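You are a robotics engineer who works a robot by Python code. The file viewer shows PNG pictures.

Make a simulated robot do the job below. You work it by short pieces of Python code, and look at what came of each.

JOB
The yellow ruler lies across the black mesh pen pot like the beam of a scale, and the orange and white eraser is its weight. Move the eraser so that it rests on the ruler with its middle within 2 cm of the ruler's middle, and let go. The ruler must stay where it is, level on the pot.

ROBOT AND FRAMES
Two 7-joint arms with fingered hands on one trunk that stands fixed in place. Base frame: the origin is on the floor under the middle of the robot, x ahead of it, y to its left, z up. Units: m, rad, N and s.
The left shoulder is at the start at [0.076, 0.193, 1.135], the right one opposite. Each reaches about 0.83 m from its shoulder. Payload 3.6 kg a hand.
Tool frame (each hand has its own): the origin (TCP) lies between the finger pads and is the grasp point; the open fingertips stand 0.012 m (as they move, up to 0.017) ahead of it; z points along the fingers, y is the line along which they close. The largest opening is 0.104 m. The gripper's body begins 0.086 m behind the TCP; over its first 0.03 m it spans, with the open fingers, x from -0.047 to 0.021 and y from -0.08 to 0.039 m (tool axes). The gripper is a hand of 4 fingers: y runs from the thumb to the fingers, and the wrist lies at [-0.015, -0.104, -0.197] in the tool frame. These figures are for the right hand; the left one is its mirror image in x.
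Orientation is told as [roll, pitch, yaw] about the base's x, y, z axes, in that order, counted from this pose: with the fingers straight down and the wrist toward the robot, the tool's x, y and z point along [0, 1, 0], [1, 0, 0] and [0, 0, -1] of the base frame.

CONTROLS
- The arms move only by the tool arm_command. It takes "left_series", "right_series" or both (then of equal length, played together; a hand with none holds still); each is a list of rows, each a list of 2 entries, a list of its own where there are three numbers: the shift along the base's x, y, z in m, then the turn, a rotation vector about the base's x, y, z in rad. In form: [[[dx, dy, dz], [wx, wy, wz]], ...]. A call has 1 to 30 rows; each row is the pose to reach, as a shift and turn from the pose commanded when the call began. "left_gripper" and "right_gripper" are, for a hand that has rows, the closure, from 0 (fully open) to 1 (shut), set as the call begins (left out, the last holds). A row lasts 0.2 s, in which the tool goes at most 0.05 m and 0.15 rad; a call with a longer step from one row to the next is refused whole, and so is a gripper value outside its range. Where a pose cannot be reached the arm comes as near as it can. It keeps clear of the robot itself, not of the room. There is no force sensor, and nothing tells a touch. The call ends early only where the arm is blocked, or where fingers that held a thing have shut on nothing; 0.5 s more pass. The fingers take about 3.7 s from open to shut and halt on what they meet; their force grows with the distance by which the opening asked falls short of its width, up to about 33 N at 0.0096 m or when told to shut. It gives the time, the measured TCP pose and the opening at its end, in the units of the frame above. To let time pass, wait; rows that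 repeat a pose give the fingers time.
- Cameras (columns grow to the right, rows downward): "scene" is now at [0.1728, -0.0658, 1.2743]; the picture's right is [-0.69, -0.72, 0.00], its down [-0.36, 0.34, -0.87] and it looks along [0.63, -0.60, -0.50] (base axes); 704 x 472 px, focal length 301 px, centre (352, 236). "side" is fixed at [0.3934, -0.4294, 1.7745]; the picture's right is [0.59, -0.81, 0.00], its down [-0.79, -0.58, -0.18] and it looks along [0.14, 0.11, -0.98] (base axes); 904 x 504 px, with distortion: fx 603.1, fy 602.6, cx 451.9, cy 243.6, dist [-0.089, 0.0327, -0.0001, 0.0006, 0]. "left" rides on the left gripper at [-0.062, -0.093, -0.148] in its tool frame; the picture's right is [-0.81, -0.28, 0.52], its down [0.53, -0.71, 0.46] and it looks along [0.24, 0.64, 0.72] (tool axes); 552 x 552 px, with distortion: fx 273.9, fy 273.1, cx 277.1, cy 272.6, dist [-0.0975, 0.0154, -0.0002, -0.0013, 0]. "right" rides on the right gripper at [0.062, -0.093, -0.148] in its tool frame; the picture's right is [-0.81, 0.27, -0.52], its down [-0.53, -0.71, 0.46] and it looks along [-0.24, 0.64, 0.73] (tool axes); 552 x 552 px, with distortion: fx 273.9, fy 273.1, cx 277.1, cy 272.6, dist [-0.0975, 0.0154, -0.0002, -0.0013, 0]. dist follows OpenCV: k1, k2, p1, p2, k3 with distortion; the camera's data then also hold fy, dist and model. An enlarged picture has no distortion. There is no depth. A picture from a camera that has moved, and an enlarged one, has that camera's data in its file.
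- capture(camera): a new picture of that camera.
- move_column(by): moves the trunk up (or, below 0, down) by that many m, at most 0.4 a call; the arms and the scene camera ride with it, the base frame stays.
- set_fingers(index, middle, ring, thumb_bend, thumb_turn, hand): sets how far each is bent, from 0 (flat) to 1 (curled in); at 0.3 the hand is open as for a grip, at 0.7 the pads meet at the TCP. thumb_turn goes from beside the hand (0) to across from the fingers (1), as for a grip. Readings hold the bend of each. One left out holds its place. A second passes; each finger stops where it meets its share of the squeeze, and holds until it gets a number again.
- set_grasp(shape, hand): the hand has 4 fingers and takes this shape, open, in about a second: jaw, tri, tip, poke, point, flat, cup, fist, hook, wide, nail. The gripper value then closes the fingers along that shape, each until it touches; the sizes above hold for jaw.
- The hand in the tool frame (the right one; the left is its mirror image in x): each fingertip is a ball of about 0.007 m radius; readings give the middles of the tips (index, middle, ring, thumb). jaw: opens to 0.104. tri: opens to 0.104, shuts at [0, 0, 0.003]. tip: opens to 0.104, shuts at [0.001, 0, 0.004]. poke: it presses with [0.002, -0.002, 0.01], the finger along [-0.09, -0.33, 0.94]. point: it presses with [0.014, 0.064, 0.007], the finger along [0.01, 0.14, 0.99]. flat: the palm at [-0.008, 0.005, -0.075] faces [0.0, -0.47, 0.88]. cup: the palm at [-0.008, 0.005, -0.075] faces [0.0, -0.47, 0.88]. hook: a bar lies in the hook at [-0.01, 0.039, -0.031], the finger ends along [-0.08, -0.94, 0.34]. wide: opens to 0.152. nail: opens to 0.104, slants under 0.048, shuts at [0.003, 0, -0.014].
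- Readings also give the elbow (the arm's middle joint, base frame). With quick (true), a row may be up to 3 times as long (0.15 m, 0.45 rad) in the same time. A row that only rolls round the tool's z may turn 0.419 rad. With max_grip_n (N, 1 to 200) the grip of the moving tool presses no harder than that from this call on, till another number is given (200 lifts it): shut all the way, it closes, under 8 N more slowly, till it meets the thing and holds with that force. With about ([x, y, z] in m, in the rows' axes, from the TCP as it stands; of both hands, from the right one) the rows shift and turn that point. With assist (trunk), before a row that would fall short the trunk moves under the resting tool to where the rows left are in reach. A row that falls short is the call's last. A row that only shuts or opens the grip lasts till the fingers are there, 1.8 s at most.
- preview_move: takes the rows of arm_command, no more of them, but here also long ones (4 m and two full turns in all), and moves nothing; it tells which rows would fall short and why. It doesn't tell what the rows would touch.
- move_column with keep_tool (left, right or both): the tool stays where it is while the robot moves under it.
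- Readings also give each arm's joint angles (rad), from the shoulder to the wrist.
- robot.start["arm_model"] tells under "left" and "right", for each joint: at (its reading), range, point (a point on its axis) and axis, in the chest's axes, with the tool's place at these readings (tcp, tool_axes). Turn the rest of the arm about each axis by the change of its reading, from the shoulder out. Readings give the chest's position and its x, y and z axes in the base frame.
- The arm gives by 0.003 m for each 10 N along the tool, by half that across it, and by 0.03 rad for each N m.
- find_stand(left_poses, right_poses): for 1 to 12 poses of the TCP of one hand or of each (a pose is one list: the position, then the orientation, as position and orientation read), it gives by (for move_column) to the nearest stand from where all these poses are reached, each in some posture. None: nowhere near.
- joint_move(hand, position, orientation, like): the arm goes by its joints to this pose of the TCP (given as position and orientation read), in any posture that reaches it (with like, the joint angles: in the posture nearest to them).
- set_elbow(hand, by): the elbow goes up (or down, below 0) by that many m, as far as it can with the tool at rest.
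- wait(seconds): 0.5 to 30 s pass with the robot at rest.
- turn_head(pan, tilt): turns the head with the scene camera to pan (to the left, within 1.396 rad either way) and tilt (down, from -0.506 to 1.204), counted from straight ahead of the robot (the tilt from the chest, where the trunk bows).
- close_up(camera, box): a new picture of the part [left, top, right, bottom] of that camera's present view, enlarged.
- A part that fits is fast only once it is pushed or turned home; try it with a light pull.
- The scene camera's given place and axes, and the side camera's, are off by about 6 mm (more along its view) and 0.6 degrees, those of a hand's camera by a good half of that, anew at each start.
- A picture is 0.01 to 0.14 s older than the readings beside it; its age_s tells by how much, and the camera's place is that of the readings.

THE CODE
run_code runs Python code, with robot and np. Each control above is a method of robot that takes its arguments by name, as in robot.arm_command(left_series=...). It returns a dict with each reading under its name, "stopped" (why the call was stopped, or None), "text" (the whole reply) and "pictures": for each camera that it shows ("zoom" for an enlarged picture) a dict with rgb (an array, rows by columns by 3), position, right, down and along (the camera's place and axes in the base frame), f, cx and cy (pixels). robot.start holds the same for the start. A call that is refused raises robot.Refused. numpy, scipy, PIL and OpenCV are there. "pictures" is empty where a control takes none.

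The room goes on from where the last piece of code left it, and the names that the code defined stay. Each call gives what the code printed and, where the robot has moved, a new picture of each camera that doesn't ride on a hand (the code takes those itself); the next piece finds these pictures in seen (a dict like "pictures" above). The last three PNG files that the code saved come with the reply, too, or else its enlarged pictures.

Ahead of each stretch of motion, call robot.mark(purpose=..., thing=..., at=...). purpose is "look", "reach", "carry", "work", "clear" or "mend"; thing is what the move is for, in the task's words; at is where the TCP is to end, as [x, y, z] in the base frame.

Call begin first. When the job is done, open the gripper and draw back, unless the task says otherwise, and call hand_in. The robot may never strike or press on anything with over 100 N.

Request:
begin()

```text
The code runs in /workdir/runs/start0.
t: 0.0
left_position: [0.5634, -0.0298, 1.0432]
left_orientation: [0.002, 0.002, 0.0]
left_opening: 0.1037
left_shape: jaw
left_bend: [0.3, 0.3, 0.3, 0.3, 0.97]
left_fingertips: [[-0.0063, 0.0574, 0.003], [0.0111, 0.0593, 0.0039], [0.0272, 0.0592, -0.0009], [-0.0002, -0.0595, 0.002]]
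left_joint angles: [2.142, 0.279, -1.279, 1.662, -2.147, 1.705, -1.885]
left_elbow: [0.3803, 0.2531, 1.1539]
right_position: [0.3436, -0.4704, 0.9739]
right_orientation: [-0.001, -0.001, 0.0]
right_opening: 0.1039
right_shape: jaw
right_bend: [0.3, 0.3, 0.3, 0.3, 0.97]
right_fingertips: [[0.0053, 0.0579, 0.003], [-0.0106, 0.0585, 0.0042], [-0.028, 0.0586, -0.0002], [-0.0009, -0.0591, 0.002]]
right_joint angles: [0.637, 2.559, -0.96, 2.155, 0.604, 0.271, 1.491]
right_elbow: [0.0687, -0.3835, 1.3813]
trunk travel left (down, up): [-0.368, 0.168]
chest position: [0.0591, 0.0005, 1.1451]
chest axes: [[0.8612, 0.0, -0.5083], [0.0, 1.0, 0.0], [0.5083, 0.0, 0.8612]]
head pan, tilt: [-0.759, 0.52]
at 0 s; pictures: scene, side
```

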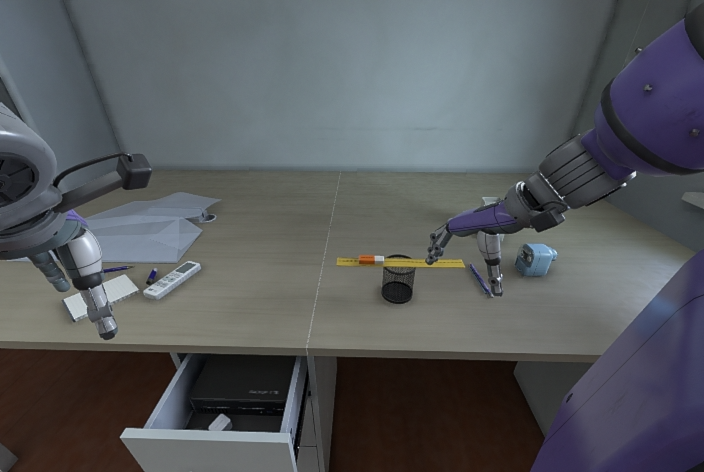

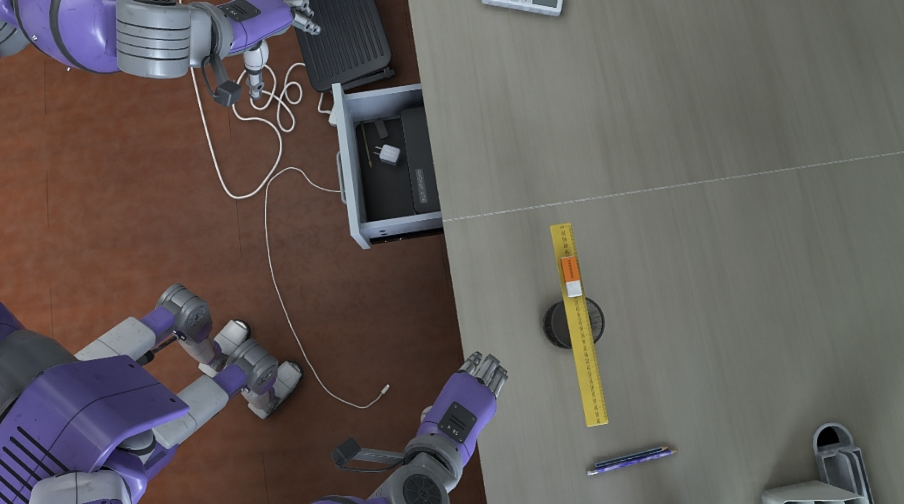

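```python
import json
print({k:(v if k not in('pictures',) else None) for k,v in robot.start.items() if k!='text'})
for c,p in robot.start['pictures'].items():
    print(c,{k:v for k,v in p.items() if k!='rgb'})
a=robot.close_up(camera='side',box=[480,210,680,440])
print(a['text'])
b=robot.close_up(camera='scene',box=[325,225,475,325])
print(b['text'])
za=a['pictures']['zoom']; zb=b['pictures']['zoom']
print({k:v for k,v in za.items() if k!='rgb'},za['rgb'].shape)
print({k:v for k,v in zb.items() if k!='rgb'},zb['rgb'].shape)
```

```text
{'stopped': None, 't': 0.0, 'left_position': [0.5634, -0.0298, 1.0432], 'left_orientation': [0.002, 0.002, 0.0], 'left_opening': 0.1037, 'left_shape': 'jaw', 'left_bend': [0.3, 0.3, 0.3, 0.3, 0.97], 'left_fingertips': [[-0.0063, 0.0574, 0.003], [0.0111, 0.0593, 0.0039], [0.0272, 0.0592, -0.0009], [-0.0002, -0.0595, 0.002]], 'left_joint angles': [2.142, 0.279, -1.279, 1.662, -2.147, 1.705, -1.885], 'left_elbow': [0.3803, 0.2531, 1.1539], 'right_position': [0.3436, -0.4704, 0.9739], 'right_orientation': [-0.001, -0.001, 0.0], 'right_opening': 0.1039, 'right_shape': 'jaw', 'right_bend': [0.3, 0.3, 0.3, 0.3, 0.97], 'right_fingertips': [[0.0053, 0.0579, 0.003], [-0.0106, 0.0585, 0.0042], [-0.028, 0.0586, -0.0002], [-0.0009, -0.0591, 0.002]], 'right_joint angles': [0.637, 2.559, -0.96, 2.155, 0.604, 0.271, 1.491], 'right_elbow': [0.0687, -0.3835, 1.3813], 'trunk travel left (down, up)': [-0.368, 0.168], 'chest position': [0.0591, 0.0005, 1.1451], 'chest axes': [[0.8612, 0.0, -0.5083], [0.0, 1.0, 0.0], [0.5083, 0.0, 0.8612]], 'head pan, tilt': [-0.759, 0.52], 'pictures': None, 'arm_model': {'left': {'at': [2.14134, 0.27908, -1.2802, 1.66225, -2.14641, 1.70536, -1.8853], 'range': [[-1.15192, 2.96706], [-0.40143, 2.56563], [-2.56563, 2.56563], [0.03491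, 2.51327], [-2.86234, 2.86234], [-2.00713, 2.00713], [-3.00197, 3.00197]], 'point': [[0.02, 0.1246, 0.0], [0.02, 0.1926, 0.0], [0.0957, 0.2184, 0.0486], [0.2744, 0.2517, 0.1732], [0.2974, 0.1704, 0.2201], [0.2961, -0.0141, 0.2857], [0.3469, -0.0141, 0.2646]], 'axis': [[0.0, -1.0, 0.0], [-0.5401, 0.0, 0.8416], [-0.8091, -0.2755, -0.5192], [0.5839, -0.2755, -0.7637], [0.0068, 0.9423, -0.3347], [0.3632, 0.3095, 0.8788], [-0.9242, -0.0001, 0.382]], 'slides': [False, False, False, False, False, False, False], 'tcp': [0.4863, -0.0291, 0.1689], 'tool_axes': [[-0.0001, 1.0, -0.0001], [0.8613, 0.0001, 0.5082], [0.5082, 0.0, -0.8613]]}, 'right': {'at': [0.63757, 2.559, -0.95923, 2.15461, 0.60423, 0.27088, 1.49121], 'range': [[-1.15192, 2.96706], [-0.40143, 2.56563], [-2.56563, 2.56563], [0.03491, 2.51327], [-2.86234, 2.86234], [-2.00713, 2.00713], [-3.00197, 3.00197]], 'point': [[0.02, -0.1246, 0.0], [0.02, -0.1926, 0.0], [-0.0265, -0.2441, 0.0628], [-0.1138, -0.3842, 0.2088], [-0.0328, -0.4332, 0.1891], [0.14, -0.4855, 0.1134], [0.1909, -0.4855, 0.0924]], 'axis': [[0.0, -1.0, 0.0], [-0.8035, 0.0, -0.5952], [-0.497, -0.5502, 0.671], [0.4698, 0.4795, 0.7412], [0.8827, -0.2671, -0.3867], [0.3795, -0.0803, 0.9217], [0.9247, -0.0003, -0.3808]], 'slides': [False, False, False, False, False, False, False], 'tcp': [0.3304, -0.4706, -0.0032], 'tool_axes': [[0.0006, 1.0, 0.0006], [0.8606, -0.0008, 0.5093], [0.5093, 0.0002, -0.8606]]}}}
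scene {'position': array([ 0.1728, -0.0658,  1.2743]), 'right': array([-0.6888, -0.725 ,  0.    ]), 'down': array([-0.3604,  0.3424, -0.8677]), 'along': array([ 0.6291, -0.5976, -0.4971]), 'f': 300.6, 'cx': 352.0, 'cy': 236.0, 'age_s': 0.043}
right {'position': array([ 0.2488, -0.4064,  1.1219]), 'right': array([ 0.2728, -0.8114,  0.517 ]), 'down': array([-0.7133, -0.5311, -0.4573]), 'along': array([ 0.6457, -0.2439, -0.7236]), 'f': 273.9, 'cx': 277.1, 'cy': 272.6, 'fy': 273.1, 'dist': array([-0.0975,  0.0154, -0.0002, -0.0013,  0.    ]), 'model': 'radial', 'age_s': 0.038}
left {'position': array([ 0.4711, -0.0905,  1.1908]), 'right': array([-0.274 , -0.8106, -0.5175]), 'down': array([-0.7139,  0.532 , -0.4553]), 'along': array([ 0.6445,  0.2447, -0.7244]), 'f': 273.9, 'cx': 277.1, 'cy': 272.6, 'fy': 273.1, 'dist': array([-0.0975,  0.0154, -0.0002, -0.0013,  0.    ]), 'model': 'radial', 'age_s': 0.046}
side {'position': array([ 0.3934, -0.4294,  1.7745]), 'right': array([ 0.5913, -0.8064,  0.    ]), 'down': array([-0.7935, -0.5819, -0.1782]), 'along': array([ 0.1437,  0.1054, -0.984 ]), 'f': 603.1, 'cx': 451.9, 'cy': 243.6, 'fy': 602.6, 'dist': array([-0.089 ,  0.0327, -0.0001,  0.0006,  0.    ]), 'model': 'radial', 'age_s': 0.04}
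2.16 times; it has an f, cx and cy of its own
4.69 times; it has an f, cx and cy of its own
{'position': array([ 0.3934, -0.4294,  1.7745]), 'right': array([ 0.5913, -0.8064,  0.    ]), 'down': array([-0.7935, -0.5819, -0.1782]), 'along': array([ 0.1437,  0.1054, -0.984 ]), 'f': 1301.3, 'cx': 170.4, 'cy': 73.4, 'age_s': 0.04} (506, 904, 3)
{'position': array([ 0.1728, -0.0658,  1.2743]), 'right': array([-0.6888, -0.725 ,  0.    ]), 'down': array([-0.3604,  0.3424, -0.8677]), 'along': array([ 0.6291, -0.5976, -0.4971]), 'f': 1410.8, 'cx': 126.7, 'cy': 53.0, 'age_s': 0.043} (472, 704, 3)
at 0 s; pictures: 002_zoom.png, 003_zoom.png
```

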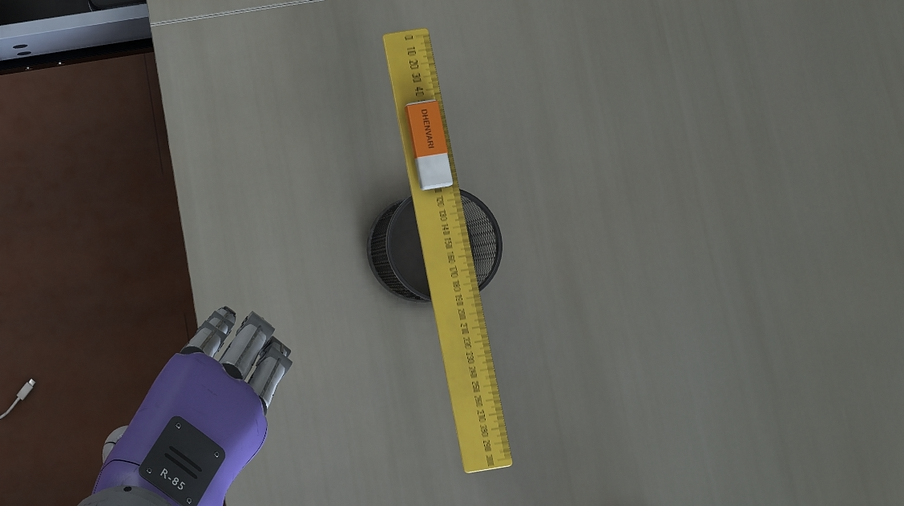

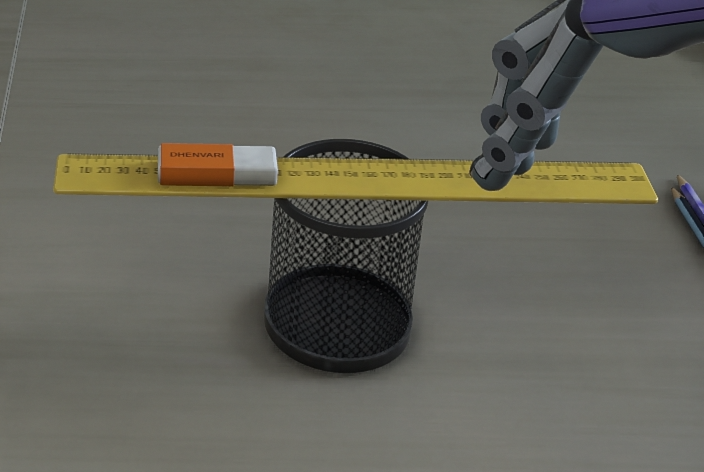

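```python
from PIL import Image
import cv2
a2=robot.close_up(camera='side',box=[500,235,650,319])['pictures']['zoom']
b2=robot.close_up(camera='scene',box=[325,230,442,308])['pictures']['zoom']
r0=robot.capture(camera='right')['pictures']['right']
Image.fromarray(a2['rgb']).save('a2.png');Image.fromarray(b2['rgb']).save('b2.png');Image.fromarray(r0['rgb']).save('r0.png')
for z in (a2,b2,r0): print({k:v for k,v in z.items() if k!='rgb'},z['rgb'].shape)
```

```text
{'position': array([ 0.3934, -0.4294,  1.7745]), 'right': array([ 0.5913, -0.8064,  0.    ]), 'down': array([-0.7935, -0.5819, -0.1782]), 'along': array([ 0.1437,  0.1054, -0.984 ]), 'f': 3585.9, 'cx': -286.1, 'cy': 52.2, 'age_s': 0.04} (506, 904, 3)
{'position': array([ 0.1728, -0.0658,  1.2743]), 'right': array([-0.6888, -0.725 ,  0.    ]), 'down': array([-0.3604,  0.3424, -0.8677]), 'along': array([ 0.6291, -0.5976, -0.4971]), 'f': 1808.8, 'cx': 162.5, 'cy': 37.4, 'age_s': 0.043} (472, 704, 3)
{'position': array([ 0.2488, -0.4064,  1.1219]), 'right': array([ 0.2728, -0.8114,  0.517 ]), 'down': array([-0.7133, -0.5311, -0.4573]), 'along': array([ 0.6457, -0.2439, -0.7236]), 'f': 273.9, 'cx': 277.1, 'cy': 272.6, 'fy': 273.1, 'dist': array([-0.0975,  0.0154, -0.0002, -0.0013,  0.    ]), 'model': 'radial', 'age_s': 0.038} (552, 552, 3)
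at 0 s; pictures: a2.png, b2.png, r0.png
```

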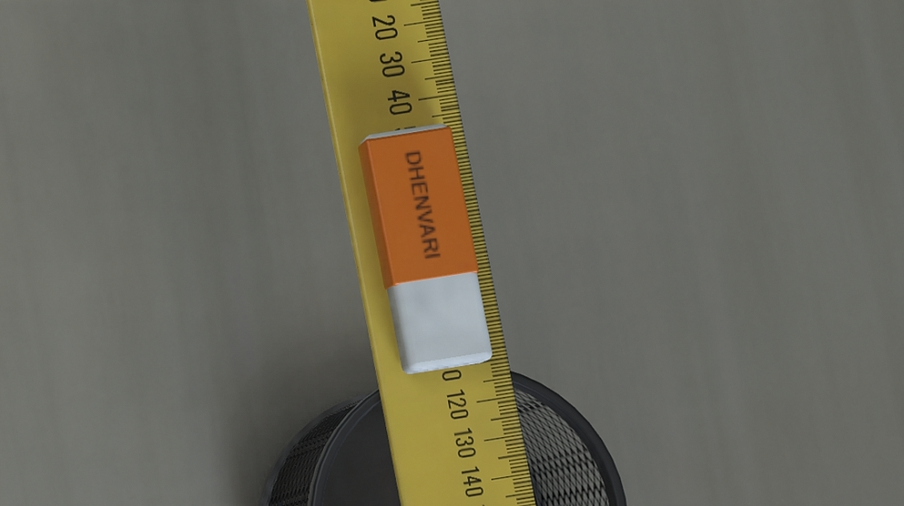

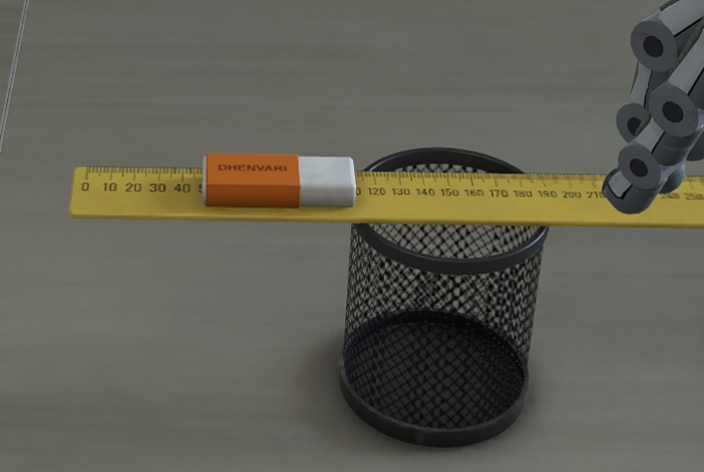

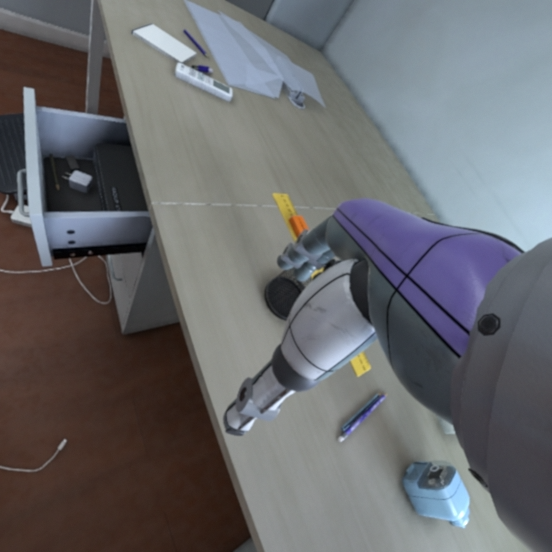

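```python
from scipy.spatial.transform import Rotation as Rot
from scipy.optimize import least_squares
def Rm(c): return np.array([c['right'],c['down'],c['along']],float)
def ray(c,u,v):
    fx=c['f'];fy=c.get('fy',fx)
    if 'dist' in c and c['dist'] is not None:
        K=np.array([[fx,0,c['cx']],[0,fy,c['cy']],[0,0,1]])
        x,y=cv2.undistortPoints(np.array([[[u,v]]],float),K,np.array(c['dist']))[0,0]
    else: x,y=(u-c['cx'])/fx,(v-c['cy'])/fy
    d=Rm(c).T@np.array([x,y,1]);return np.array(c['position'],float),d/np.linalg.norm(d)
def proj(c,P):
    P=np.atleast_2d(P);q=(P-c['position'])@Rm(c).T
    fx=c['f'];fy=c.get('fy',fx)
    K=np.array([[fx,0,c['cx']],[0,fy,c['cy']],[0,0,1]])
    d=np.array(c['dist']) if c.get('dist') is not None else np.zeros(5)
    return cv2.projectPoints(q.astype(float),np.zeros(3),np.zeros(3),K,d)[0][:,0]
def tri(obs):
    A=np.zeros((3,3));b=np.zeros(3);rs=[ray(*o) for o in obs]
    for o,d in rs:
        M=np.eye(3)-np.outer(d,d);A+=M;b+=M@o
    P=np.linalg.solve(A,b)
    return P,[np.linalg.norm(np.cross(P-o,d)) for o,d in rs]
def onz(c,u,v,z):
    o,d=ray(c,u,v);return o+d*(z-o[2])/d[2]
np.set_printoptions(precision=4,suppress=True)
pts={'r0near':((383,34),(54,192)),'r0far':((428,28),(58,153)),'r300near':((465,473),(659,201)),'r300far':((513,466),(641,163))}
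for k,(p,q) in pts.items(): print(k,*tri([(za,*p),(zb,*q)]))
pts2={'e_or_end_near':((368,140),(205,180)),'e_or_end_far':((450,127),(207,153)),'e_mid_near':((394,283),(299,184)),'e_mid_far':((477,271),(298,155)),'e_mid_near_bot':((386,287),(300,208)),'e_end_near_bot':((359,146),(207,206))}
for k,(p,q) in pts2.items(): print(k,*tri([(a2,*p),(b2,*q)]))
r1=robot.close_up(camera='right',box=[250,180,342,272])['pictures']['zoom']
r2=robot.close_up(camera='right',box=[200,180,480,460])['pictures']['zoom']
l0=robot.capture(camera='left')['pictures']['left']
Image.fromarray(r1['rgb']).save('r1.png');Image.fromarray(r2['rgb']).save('r2.png');Image.fromarray(l0['rgb']).save('l0.png')
```

```text
r0near [ 0.636  -0.443   0.8524] [np.float64(0.008245485967111745), np.float64(0.008245485967111726)]
r0far [ 0.6587 -0.4664  0.8546] [np.float64(0.00770171456167957), np.float64(0.007701714561679481)]
r300near [ 0.4165 -0.6595  0.8535] [np.float64(0.007620132174259971), np.float64(0.007620132174259937)]
r300far [ 0.4397 -0.6832  0.8541] [np.float64(0.007624381181865004), np.float64(0.007624381181864881)]
e_or_end_near [ 0.6005 -0.4854  0.8671] [np.float64(0.007479613755497188), np.float64(0.007479613755497143)]
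e_or_end_far [ 0.6156 -0.5008  0.8659] [np.float64(0.00798152284910941), np.float64(0.007981522849109343)]
e_mid_near [ 0.5739 -0.5115  0.8661] [np.float64(0.00771456684971311), np.float64(0.0077145668497130325)]
e_mid_far [ 0.5889 -0.5269  0.8657] [np.float64(0.007863201845294467), np.float64(0.007863201845294246)]
e_mid_near_bot [ 0.5738 -0.5117  0.8546] [np.float64(0.008278886549593668), np.float64(0.008278886549593531)]
e_end_near_bot [ 0.6002 -0.4855  0.8548] [np.float64(0.008143839110887775), np.float64(0.008143839110887714)]
at 0 s; pictures: r1.png, r2.png, l0.png
```

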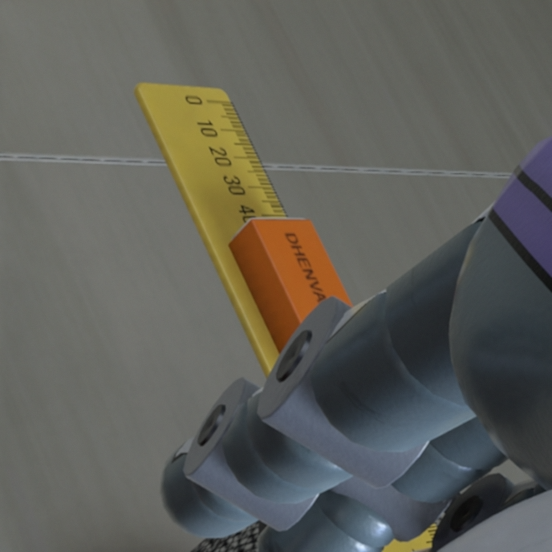

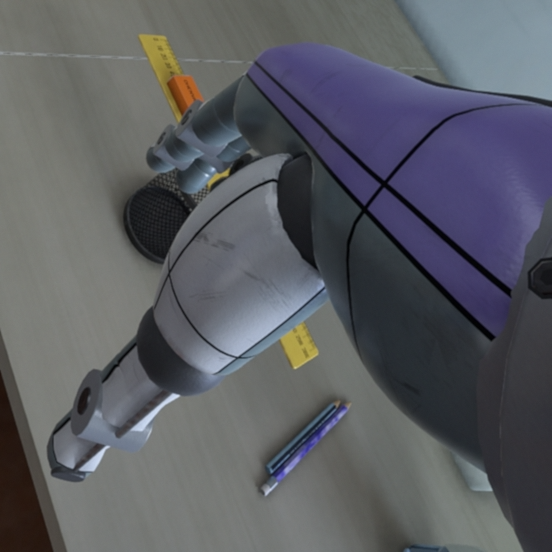

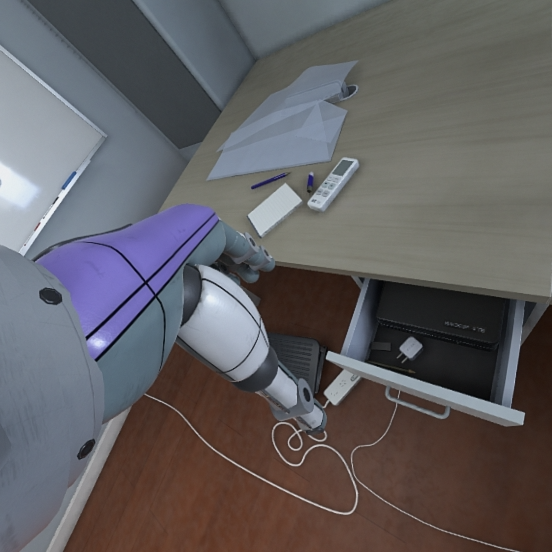

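```python
from PIL import ImageDraw
R0=np.array([[0,1,0],[1,0,0],[0,0,-1]],float).T
def toolR(o): return Rot.from_euler('xyz',o).as_matrix()@R0
def tipsW(st,h='right'):
    return np.array(st[h+'_position'])+np.array(st[h+'_fingertips'])@toolR(st[h+'_orientation']).T
def zoom(cam,u,v,k=6):
    W,H={'scene':(704,472),'side':(904,504),'left':(552,552),'right':(552,552)}[cam]
    w,h=W/k,H/k
    l=min(max(u-w/2,0),W-w);t=min(max(v-h/2,0),H-h)
    return robot.close_up(camera=cam,box=[int(round(l)),int(round(t)),int(round(l+w)),int(round(t+h))])['pictures']['zoom']
def save(z,name,balls=None,pts=None,r=0.007):
    im=Image.fromarray(z['rgb']).copy();d=ImageDraw.Draw(im)
    if balls is not None:
        for P in balls:
            u,v=proj(z,P)[0];rr=z['f']*r/np.dot(P-z['position'],z['along'])
            d.ellipse([u-rr,v-rr,u+rr,v+rr],outline=(255,0,0))
    if pts is not None:
        for P in pts:
            u,v=proj(z,P)[0];d.line([u-4,v,u+4,v],fill=(0,255,0));d.line([u,v-4,u,v+4],fill=(0,255,0))
    im.save(name)
S=robot.start;SP=S['pictures'];T0=tipsW(S)
print(T0)
for c in ('scene','side','right'): print(c,proj(SP[c],T0))
h_sc=zoom('scene',465,265);save(h_sc,'h_sc.png',T0)
h_si=zoom('side',480,380);save(h_si,'h_si.png',T0)
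h_r=zoom('right',275,340,2.4);save(h_r,'h_r.png',T0)
```

```text
[[ 0.4015 -0.4651  0.971 ]
 [ 0.4021 -0.481   0.9698]
 [ 0.4022 -0.4984  0.9742]
 [ 0.2845 -0.4713  0.9718]]
scene [[426.3837 260.84  ]
 [431.0957 257.7998]
 [436.744  252.1242]
 [492.9322 290.1147]]
side [[477.5206 363.6164]
 [487.571  370.4625]
 [498.6461 378.4778]
 [428.1921 440.4076]]
right [[290.9615 261.888 ]
 [305.6255 272.4073]
 [325.0452 280.928 ]
 [249.5573 412.5022]]
at 0 s; pictures: h_sc.png, h_si.png, h_r.png
```

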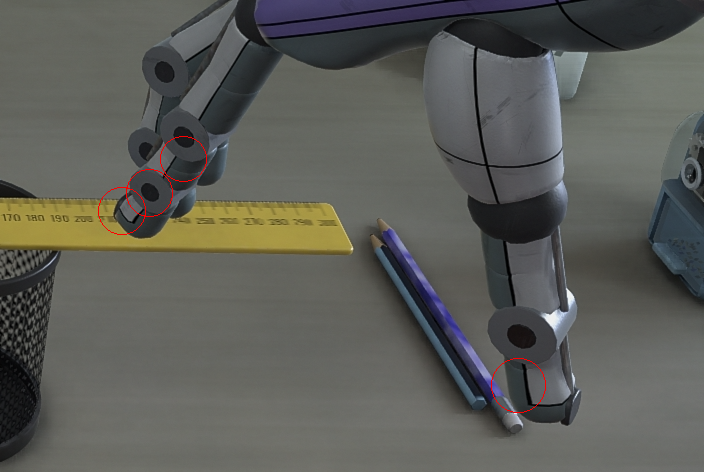

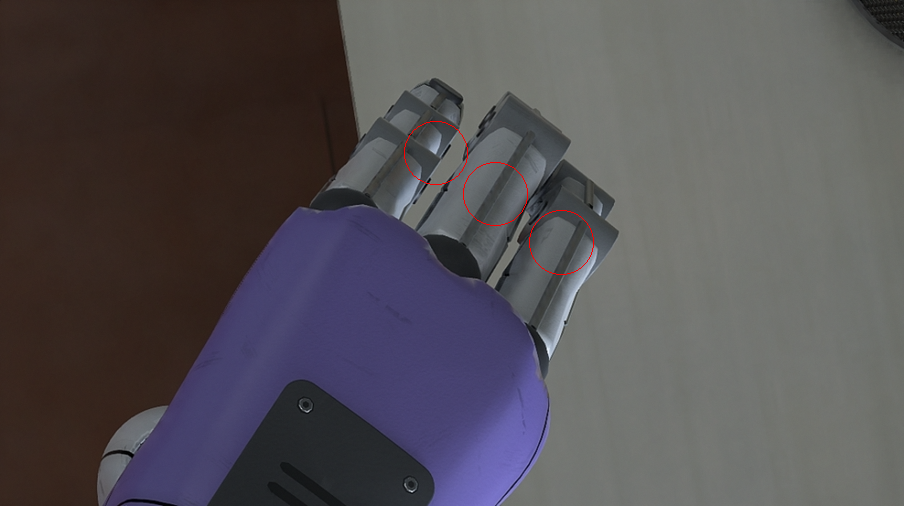

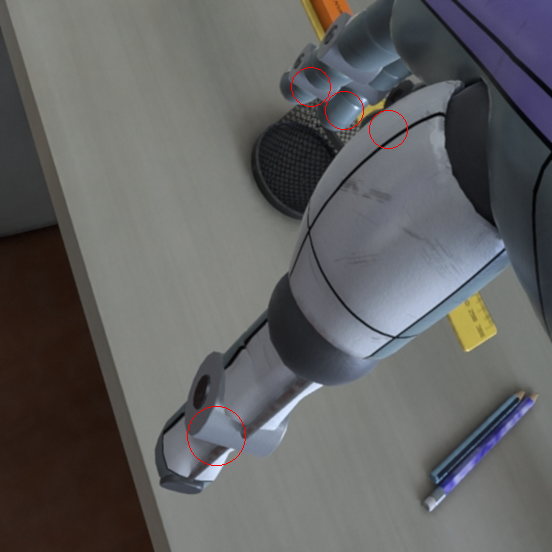

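```python
Z={}
Z['d_sc']=zoom('scene',215,400,3.2);save(Z['d_sc'],'d_sc.png')
Z['d_si']=zoom('side',400,165,2.8);save(Z['d_si'],'d_si.png')
Z['d_r']=zoom('right',95,175,2.8)
Z['d_l']=zoom('left',435,350,2.3)
Image.fromarray(np.hstack([Z['d_r']['rgb'],Z['d_l']['rgb']])).save('d_rl.png')
```

```text
at 0 s; pictures: d_sc.png, d_si.png, d_rl.png
```

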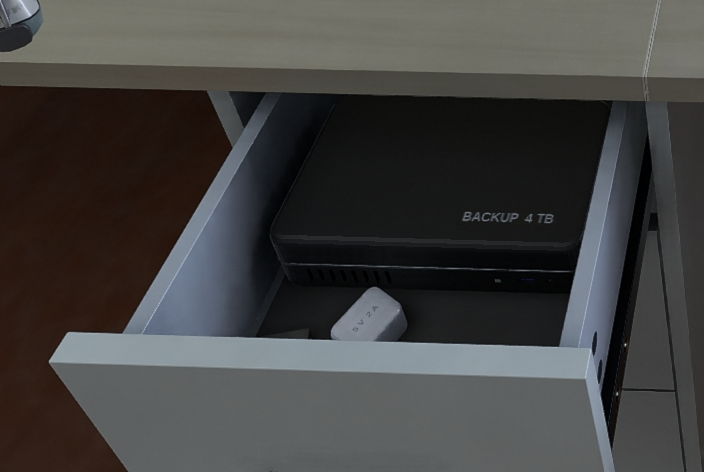

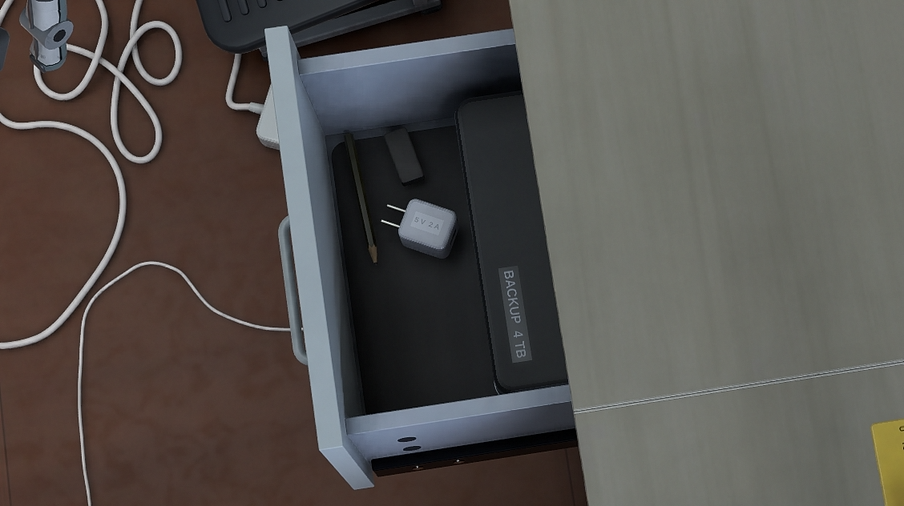

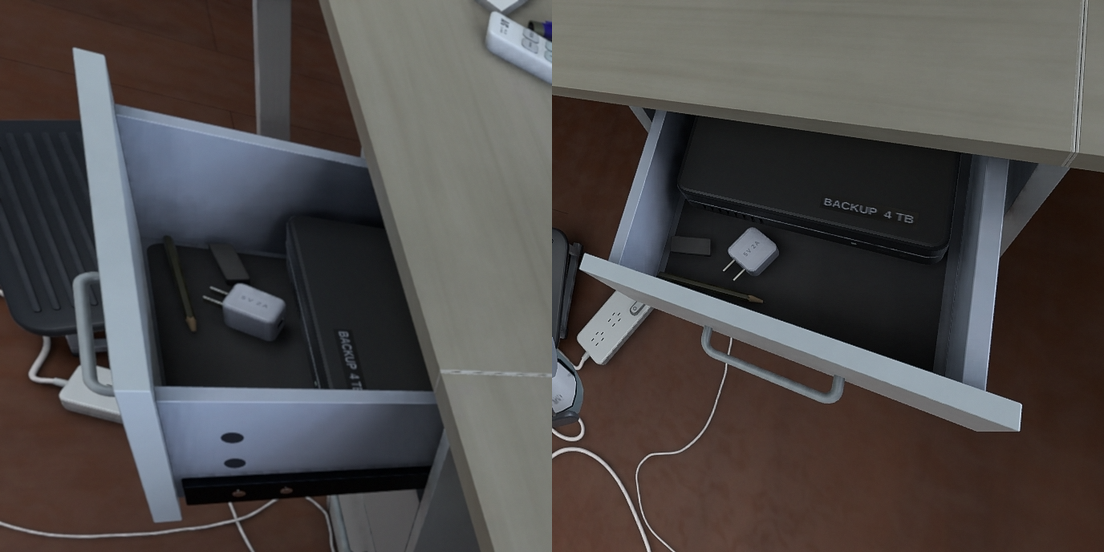

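```python
Z['m_sc']=zoom('scene',155,280,6);save(Z['m_sc'],'m_sc.png')
Z['m_si']=zoom('side',520,20,6);save(Z['m_si'],'m_si.png')
Z['m_r']=zoom('right',185,65,4.8)
Z['m_l']=zoom('left',305,195,4.4)
Image.fromarray(np.hstack([Z['m_r']['rgb'],Z['m_l']['rgb']])).save('m_rl.png')
```

```text
at 0 s; pictures: m_sc.png, m_si.png, m_rl.png
```

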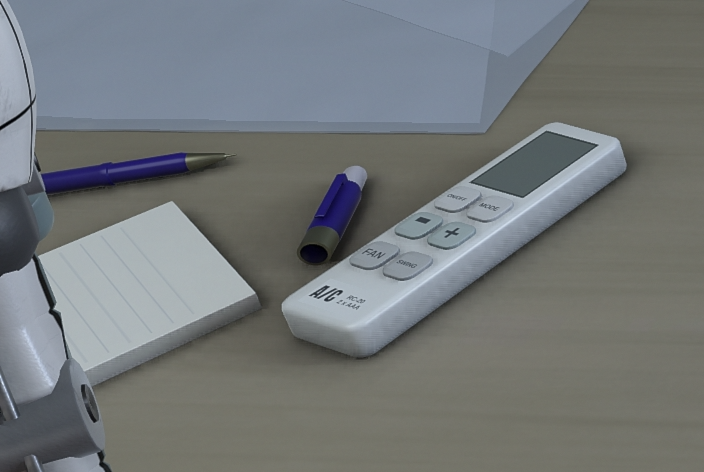

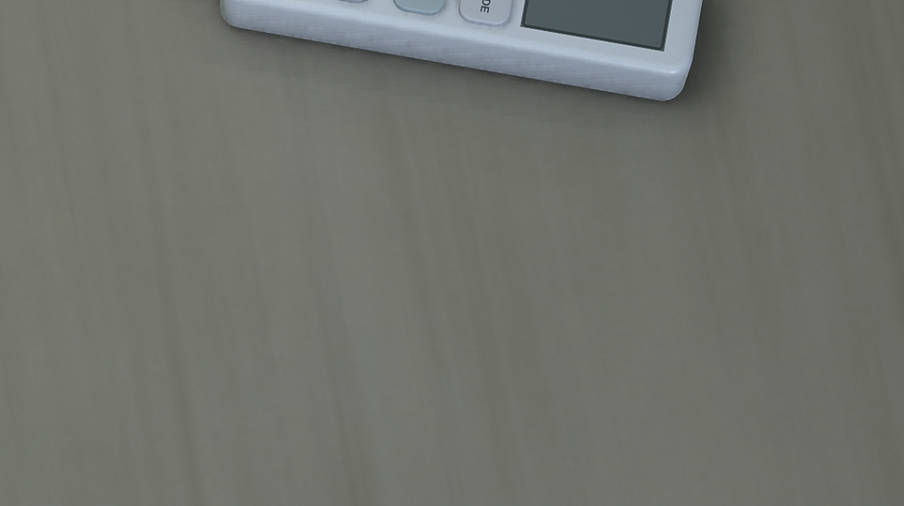

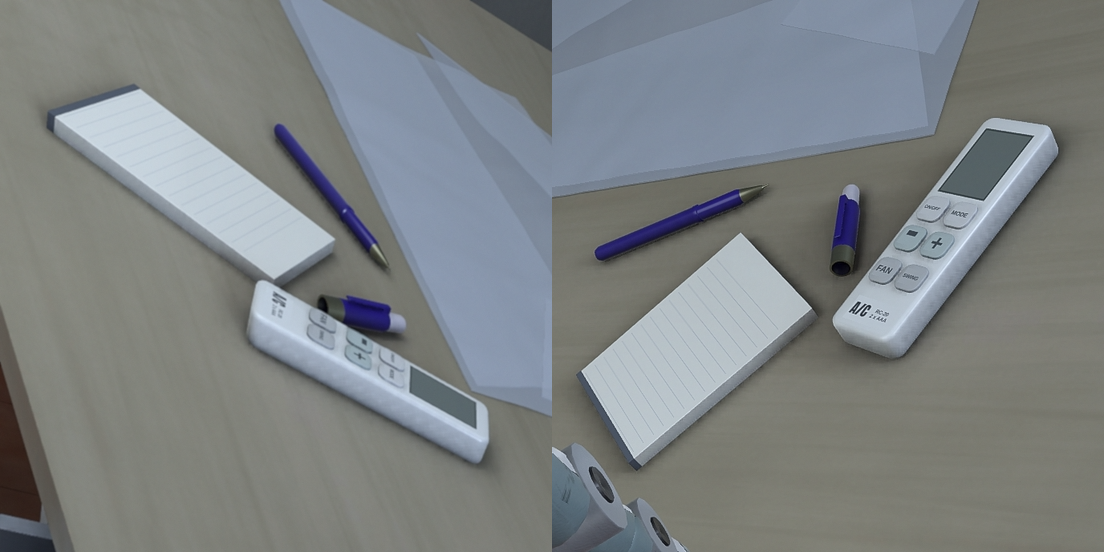

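```python
Z['p_sc']=zoom('scene',500,270,6);save(Z['p_sc'],'p_sc.png')
Z['p_si']=zoom('side',625,440,6);save(Z['p_si'],'p_si.png')
Z['p_r']=zoom('right',362,400,5.6);save(Z['p_r'],'p_r.png')
```

```text
at 0 s; pictures: p_sc.png, p_si.png, p_r.png
```

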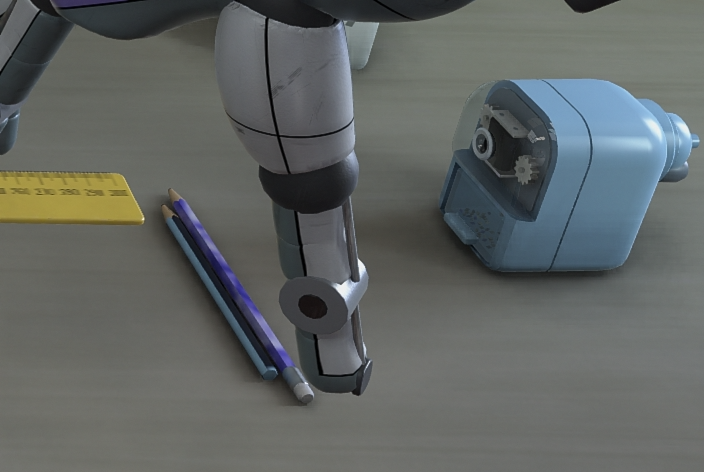

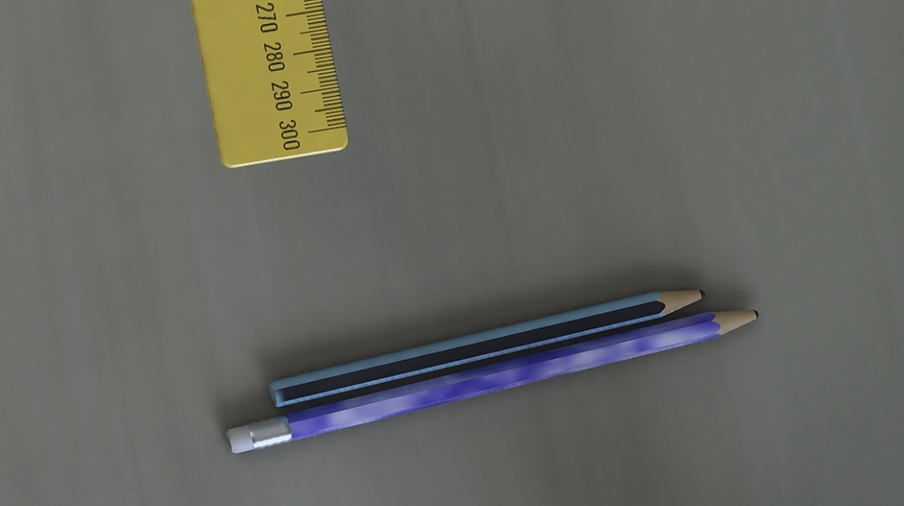

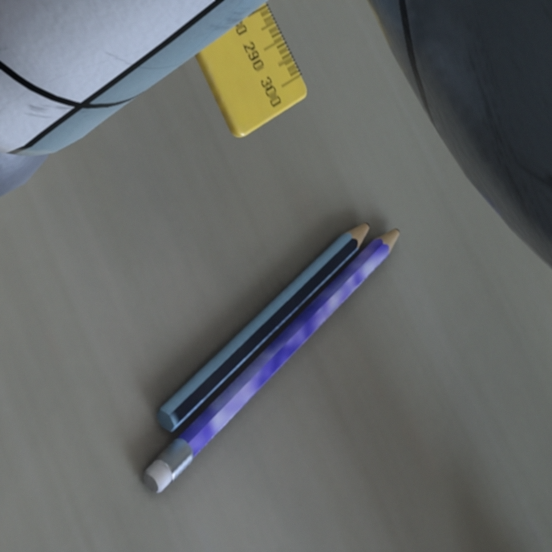

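```python
OBS=[]
def add(cam,z,d,off=0,s=1.5):
    for k,(u,v) in d.items(): OBS.append((cam,z,k,u-off,v,s))
add('scene',Z['d_sc'],{'dLF':(49,362),'dLB':(68,332),'dRF':(586,379),'dRB':(589,348),'seam':(646,77),'chg':(366,320),'B':(467,217)})
add('side',Z['d_si'],{'dLF':(265,29),'dLB':(287,26),'dRF':(319,449),'dRB':(343,446),'seam':(574,412),'chg':(427,223),'B':(509,275),'pen':(376,263),'hole1':(407,439),'hole2':(412,449)})
add('right',Z['d_r'],{'dLF':(73,47),'dLB':(104,55),'dRF':(115,392),'dRB':(152,392),'seam':(441,372),'chg':(254,302),'B':(344,336),'pen':(194,332),'hole1':(232,437.5),'hole2':(235,463)})
add('left',Z['d_l'],{'dLF':(580,268),'dLB':(585,253),'dRF':(1020,431),'dRB':(1021,403),'seam':(1076,152),'chg':(752,248),'B':(828,202),'pen':(764,301)},552)
add('scene',Z['m_sc'],{'lcd1':(522,198),'lcd2':(599,145),'lcd3':(547,130),'lcd4':(469,182),'pad1':(172,201),'pad2':(257,294),'ptip':(235,155),'fold':(485,133)})
add('side',Z['m_si'],{'lcd1':(521,27),'lcd2':(664,51)},s=2.5)
add('right',Z['m_r'],{'lcd1':(409,389),'lcd2':(476,430),'lcd3':(476,402),'lcd4':(411,365),'pad1':(335,239),'pad2':(275,279),'ptip':(390,270),'fold':(473,391)})
add('left',Z['m_l'],{'lcd1':(985,201),'lcd2':(1034,136),'lcd3':(985,128),'lcd4':(939,191),'pad1':(741,233),'pad2':(813,308),'ptip':(769,185),'fold':(934,135)},552)
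add('scene',Z['p_sc'],{'pc1':(163,206),'pc2':(170,189),'pce':(307,398),'r300n':(146,220),'r300f':(122,173)},s=2)
add('side',Z['p_si'],{'pc1':(704,293),'pc2':(758,314),'pce':(229,441),'r300n':(226,167),'r300f':(349,148),'t300':(290,135),'t290':(281,95)},s=2)
add('right',Z['p_r'],{'pc1':(367,224),'pc2':(398,230),'pce':(151,484),'r300n':(238,138),'r300f':(309,94),'t300':(271,92),'t290':(253,57)},s=2)
add('right',r1,{'r0n':(136,83),'r0f':(224,89),'t0':(193,100),'t10':(207,128),'t20':(220,157),'t30':(235,186),'eNt':(251,220),'eFt':(311,219),'eNb':(229,244)})
add('side',a2,{'t20':(385,27),'t30':(392,64),'t40':(399,102),'eNt':(368,140),'eFt':(450,127),'eNb':(359,146),'mNt':(394,283),'mFt':(477,271),'mNb':(386,287),'t120':(457,404),'t130':(464,443),'t140':(472,481)},s=2)
add('side',za,{'r0n':(383,34),'r0f':(428,28),'t0':(409.5,37.5),'t10':(411.5,51)},s=1)
add('scene',b2,{'t0':(85.5,187),'t10':(110,187),'t20':(134,187.5),'t30':(158,188),'t40':(182,188),'eNt':(205,182),'eFt':(207,153),'eNb':(207,206),'mNt':(299,184),'mFt':(298,155),'mNb':(300,208),'t120':(376,191),'t130':(401,191.5),'t140':(425,192),'r0n':(68,215),'r0f':(74,166)})
CAMS=['scene','side','left','right']
def corr(z,e):
    R=Rm(z);R2=Rot.from_rotvec(e[3:]).as_matrix()@R
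    c=dict(z);c['position']=np.array(z['position'])+R.T@e[:3];c['right'],c['down'],c['along']=R2;return c
def pj(c,P):
    if c.get('dist') is not None: return proj(c,P)[0]
    q=Rm(c)@(P-c['position']);return np.array([c['cx']+c['f']*q[0]/q[2],c['cy']+c['f']*q[1]/q[2]])
def BA(extra=None,verbose=True):
    names=sorted({o[2] for o in OBS});names=[n for n in names if len([o for o in OBS if o[2]==n])>1]
    P0=np.array([tri([(o[1],o[3],o[4]) for o in OBS if o[2]==n])[0] for n in names])
    obs=[o for o in OBS if o[2] in names]
    def un(x): return {c:x[6*i:6*i+6] for i,c in enumerate(CAMS)},dict(zip(names,x[24:].reshape(-1,3)))
    def f(x):
        E,P=un(x);r=[];cc={}
        for cam,z,k,u,v,s in obs:
            if id(z) not in cc: cc[id(z)]=corr(z,E[cam])
            r+=list((pj(cc[id(z)],P[k])-[u,v])/s)
        for c in CAMS:
            k=1 if c in('scene','side') else .55
            r+=list(E[c]/(k*np.array([.004,.004,.007,.007,.007,.007])))
        r.append((np.linalg.norm(P['t0']-P['t290'])-0.29)/0.001)
        r.append((P['t10'][2]-P['t290'][2])/0.0007);r.append((P['r0n'][2]-P['r300n'][2])/0.0007)
        r.append((P['dLF'][2]-P['dRF'][2])/0.0007);r.append((P['dLB'][2]-P['dRB'][2])/0.0007)
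        r.append((P['seam'][2]+0.0035-P['pc1'][2])/0.001);r.append((P['seam'][2]+0.0005-P['fold'][2])/0.001)
        if extra: r+=list(extra(E,P))
        return np.array(r)
    s=least_squares(f,np.r_[np.zeros(24),P0.ravel()],x_scale=0.001,loss='soft_l1',f_scale=2)
    E,P=un(s.x)
    if verbose:
        for c in CAMS: print(c,E[c])
        rr=s.fun[:2*len(obs)].reshape(-1,2);print('rms',np.sqrt((rr**2).mean()),[(o[0],o[2],r.round(1)) for o,r in zip(obs,rr) if np.abs(r).max()>2])
        print(s.fun[2*len(obs)+24:])
    return E,P,s
E,P,s=BA()
for k in P: print(k,P[k])
save(corr(h_sc,E['scene']),'h_sc.png',T0);save(corr(h_si,E['side']),'h_si.png',T0);save(corr(h_r,E['right']),'h_r.png',T0)
```

```text
scene [-0.0055 -0.0007 -0.0037  0.004   0.0028  0.0016]
side [-0.0046  0.002  -0.0006  0.0075 -0.0036 -0.0007]
left [-0.0001  0.0005 -0.0002 -0.0014 -0.0007 -0.0041]
right [0.002  0.0006 0.0038 0.0003 0.0012 0.0051]
rms 0.2941476952242559 []
[-0.1335  0.1352  0.0784  0.1915  0.2377  0.0908  0.1176]
B [ 0.6299 -0.1766  0.6313]
chg [ 0.6319 -0.0975  0.6003]
dLB [0.6647 0.0326 0.7108]
dLF [0.6539 0.0435 0.7109]
dRB [ 0.457  -0.1756  0.7106]
dRF [ 0.4456 -0.1651  0.7107]
eFt [ 0.6148 -0.5007  0.8618]
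eNb [ 0.5993 -0.4852  0.8504]
eNt [ 0.5999 -0.4853  0.8611]
fold [ 1.085  -0.1886  0.7488]
hole1 [ 0.491  -0.1922  0.6434]
hole2 [ 0.4902 -0.1931  0.612 ]
lcd1 [ 0.9825 -0.1799  0.769 ]
lcd2 [ 1.0037 -0.2212  0.7673]
lcd3 [ 1.0351 -0.2069  0.7672]
lcd4 [ 1.0145 -0.166   0.7675]
mFt [ 0.5882 -0.5272  0.8613]
mNb [ 0.573  -0.5119  0.85  ]
mNt [ 0.573  -0.5117  0.8617]
pad1 [ 1.1123 -0.0607  0.7571]
pad2 [ 1.0079 -0.0739  0.7573]
pc1 [ 0.4703 -0.8176  0.7518]
pc2 [ 0.4746 -0.833   0.7524]
pce [ 0.3561 -0.73    0.752 ]
pen [ 0.5895 -0.0793  0.5784]
ptip [ 1.1413 -0.0913  0.7536]
r0f [ 0.6581 -0.4656  0.8496]
r0n [ 0.6353 -0.4422  0.8487]
r300f [ 0.4385 -0.6857  0.8496]
r300n [ 0.4154 -0.6626  0.8486]
seam [ 0.5574 -0.2889  0.7484]
t0 [ 0.6439 -0.4589  0.8498]
t10 [ 0.6365 -0.4659  0.8501]
t120 [ 0.5591 -0.5435  0.8502]
t130 [ 0.5518 -0.5506  0.8502]
t140 [ 0.545  -0.5578  0.85  ]
t20 [ 0.6295 -0.4729  0.85  ]
t290 [ 0.4389 -0.6638  0.85  ]
t30 [ 0.6225 -0.4801  0.85  ]
t300 [ 0.432  -0.6713  0.85  ]
t40 [ 0.6153 -0.4871  0.8502]
at 0 s; pictures: h_sc.png, h_si.png, h_r.png
```

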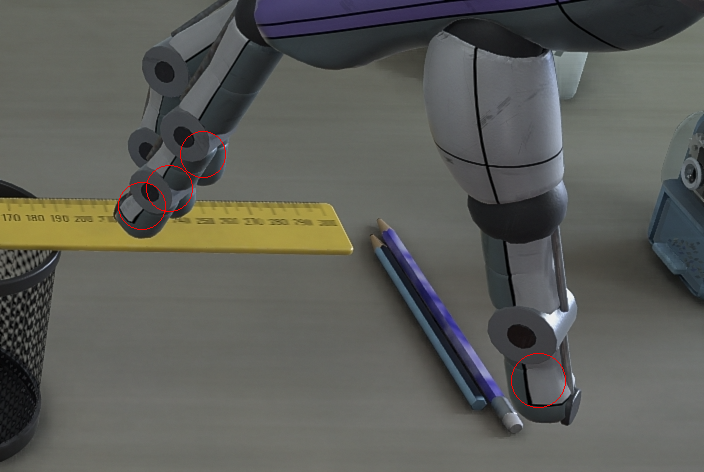

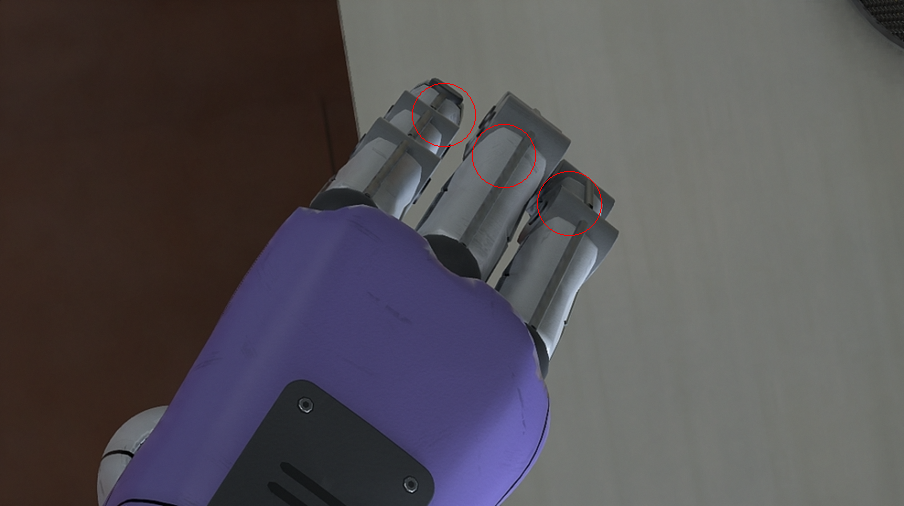

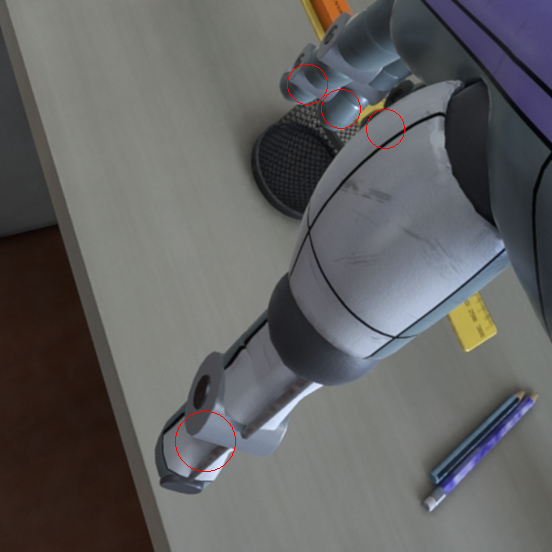

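```python
a2c=corr(a2,E['side'])
e0=onz(a2c,407,130,0.860);e1=onz(a2c,450,362,0.860)
print(e0,e1,np.linalg.norm(e0-e1))
ax=P['t0']-P['t290'];ax[2]=0;ax/=np.linalg.norm(ax);ay=np.array([ax[1],-ax[0],0])
RM=np.mean([P[k] for k in('r0n','r0f','r300n','r300f')],0);RM[2]=0.85
def loc(p): return np.array([(p-RM)@ax,(p-RM)@ay,p[2]-RM[2]])
for k in('eNt','eFt','mNt','mFt','eNb','mNb','r0n','r0f','t140','t0'): print(k,loc(P[k]))
print(loc(e0),loc(e1),RM,ax)
EC=RM+ax*(loc(e0)[0]+loc(e1)[0])/2+ay*np.mean([loc(P[k])[1] for k in('eNt','eFt','mNt','mFt')])
yaw=np.arctan2(ay[1],ay[0]);print(EC,yaw)
hover=EC+ax*0.002;hover[2]=0.90
p0=np.array(S['right_position']);d=hover-p0
def ss(t): return t*t*(3-2*t)
N=12
rows=[[[float(d[0]*ss(t)),float(d[1]*ss(t)),float(d[2]*ss(t**1.8))],[0,0,float(yaw*ss(t))]] for t in np.arange(1,N+1)/N]
print(robot.preview_move(right_series=rows)['text'])
ex=rows+[[list(map(float,d+[0,0,-0.03])),[0,0,float(yaw)]],[list(map(float,d+[0,0,-0.03]-0.07*ax)),[0,0,float(yaw)]],[list(map(float,d+[0,0,0.08]-0.07*ax-0.1*ay)),[0,0,float(yaw)]]]
print(robot.preview_move(right_series=ex)['text'])
```

```text
[ 0.608  -0.4922  0.86  ] [ 0.565  -0.5348  0.86  ] 0.06054909545676939
eNt [ 0.1002 -0.0111  0.0111]
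eFt [0.1    0.0103 0.0118]
mNt [ 0.0626 -0.0114  0.0117]
mFt [0.0624 0.0103 0.0113]
eNb [ 0.0999 -0.0115  0.0004]
mNb [ 0.0624 -0.0113 -0.    ]
r0n [ 0.1557 -0.0166 -0.0013]
r0f [ 0.1554  0.0162 -0.0004]
t140 [ 0.0102  0.0014 -0.    ]
t0 [ 0.1501  0.0014 -0.0002]
[ 0.1011 -0.0004  0.01  ] [ 0.0406 -0.0007  0.01  ] [ 0.5368 -0.564   0.85  ] [0.7073 0.7069 0.    ]
[ 0.5866 -0.5136  0.85  ] -0.7856885511228652
right hand would fall short: row 7, 8, 9, 10, 11, 12 (row 7: joint 2, 7 at its end (1 is at the shoulder); short by 0.021 m and 0.07 rad; another posture of the arm reaches the last pose; with assist the robot looks for a place from which the rows are in reach)
right fingertips at the last pose, as now bent (base frame): [[0.632, -0.549, 0.897], [0.62, -0.562, 0.896], [0.608, -0.574, 0.9], [0.545, -0.471, 0.898]]
right hand would fall short: row 7, 8, 9, 10, 11, 12, 13, 14, 15 (row 7: joint 2, 7 at its end (1 is at the shoulder); short by 0.021 m and 0.07 rad; another posture of the arm reaches the last pose; with assist the robot looks for a place from which the rows are in reach)
right fingertips at the last pose, as now bent (base frame): [[0.511, -0.528, 0.977], [0.5, -0.541, 0.976], [0.488, -0.553, 0.98], [0.425, -0.449, 0.978]]
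at 0 s; pictures: scene, side
```

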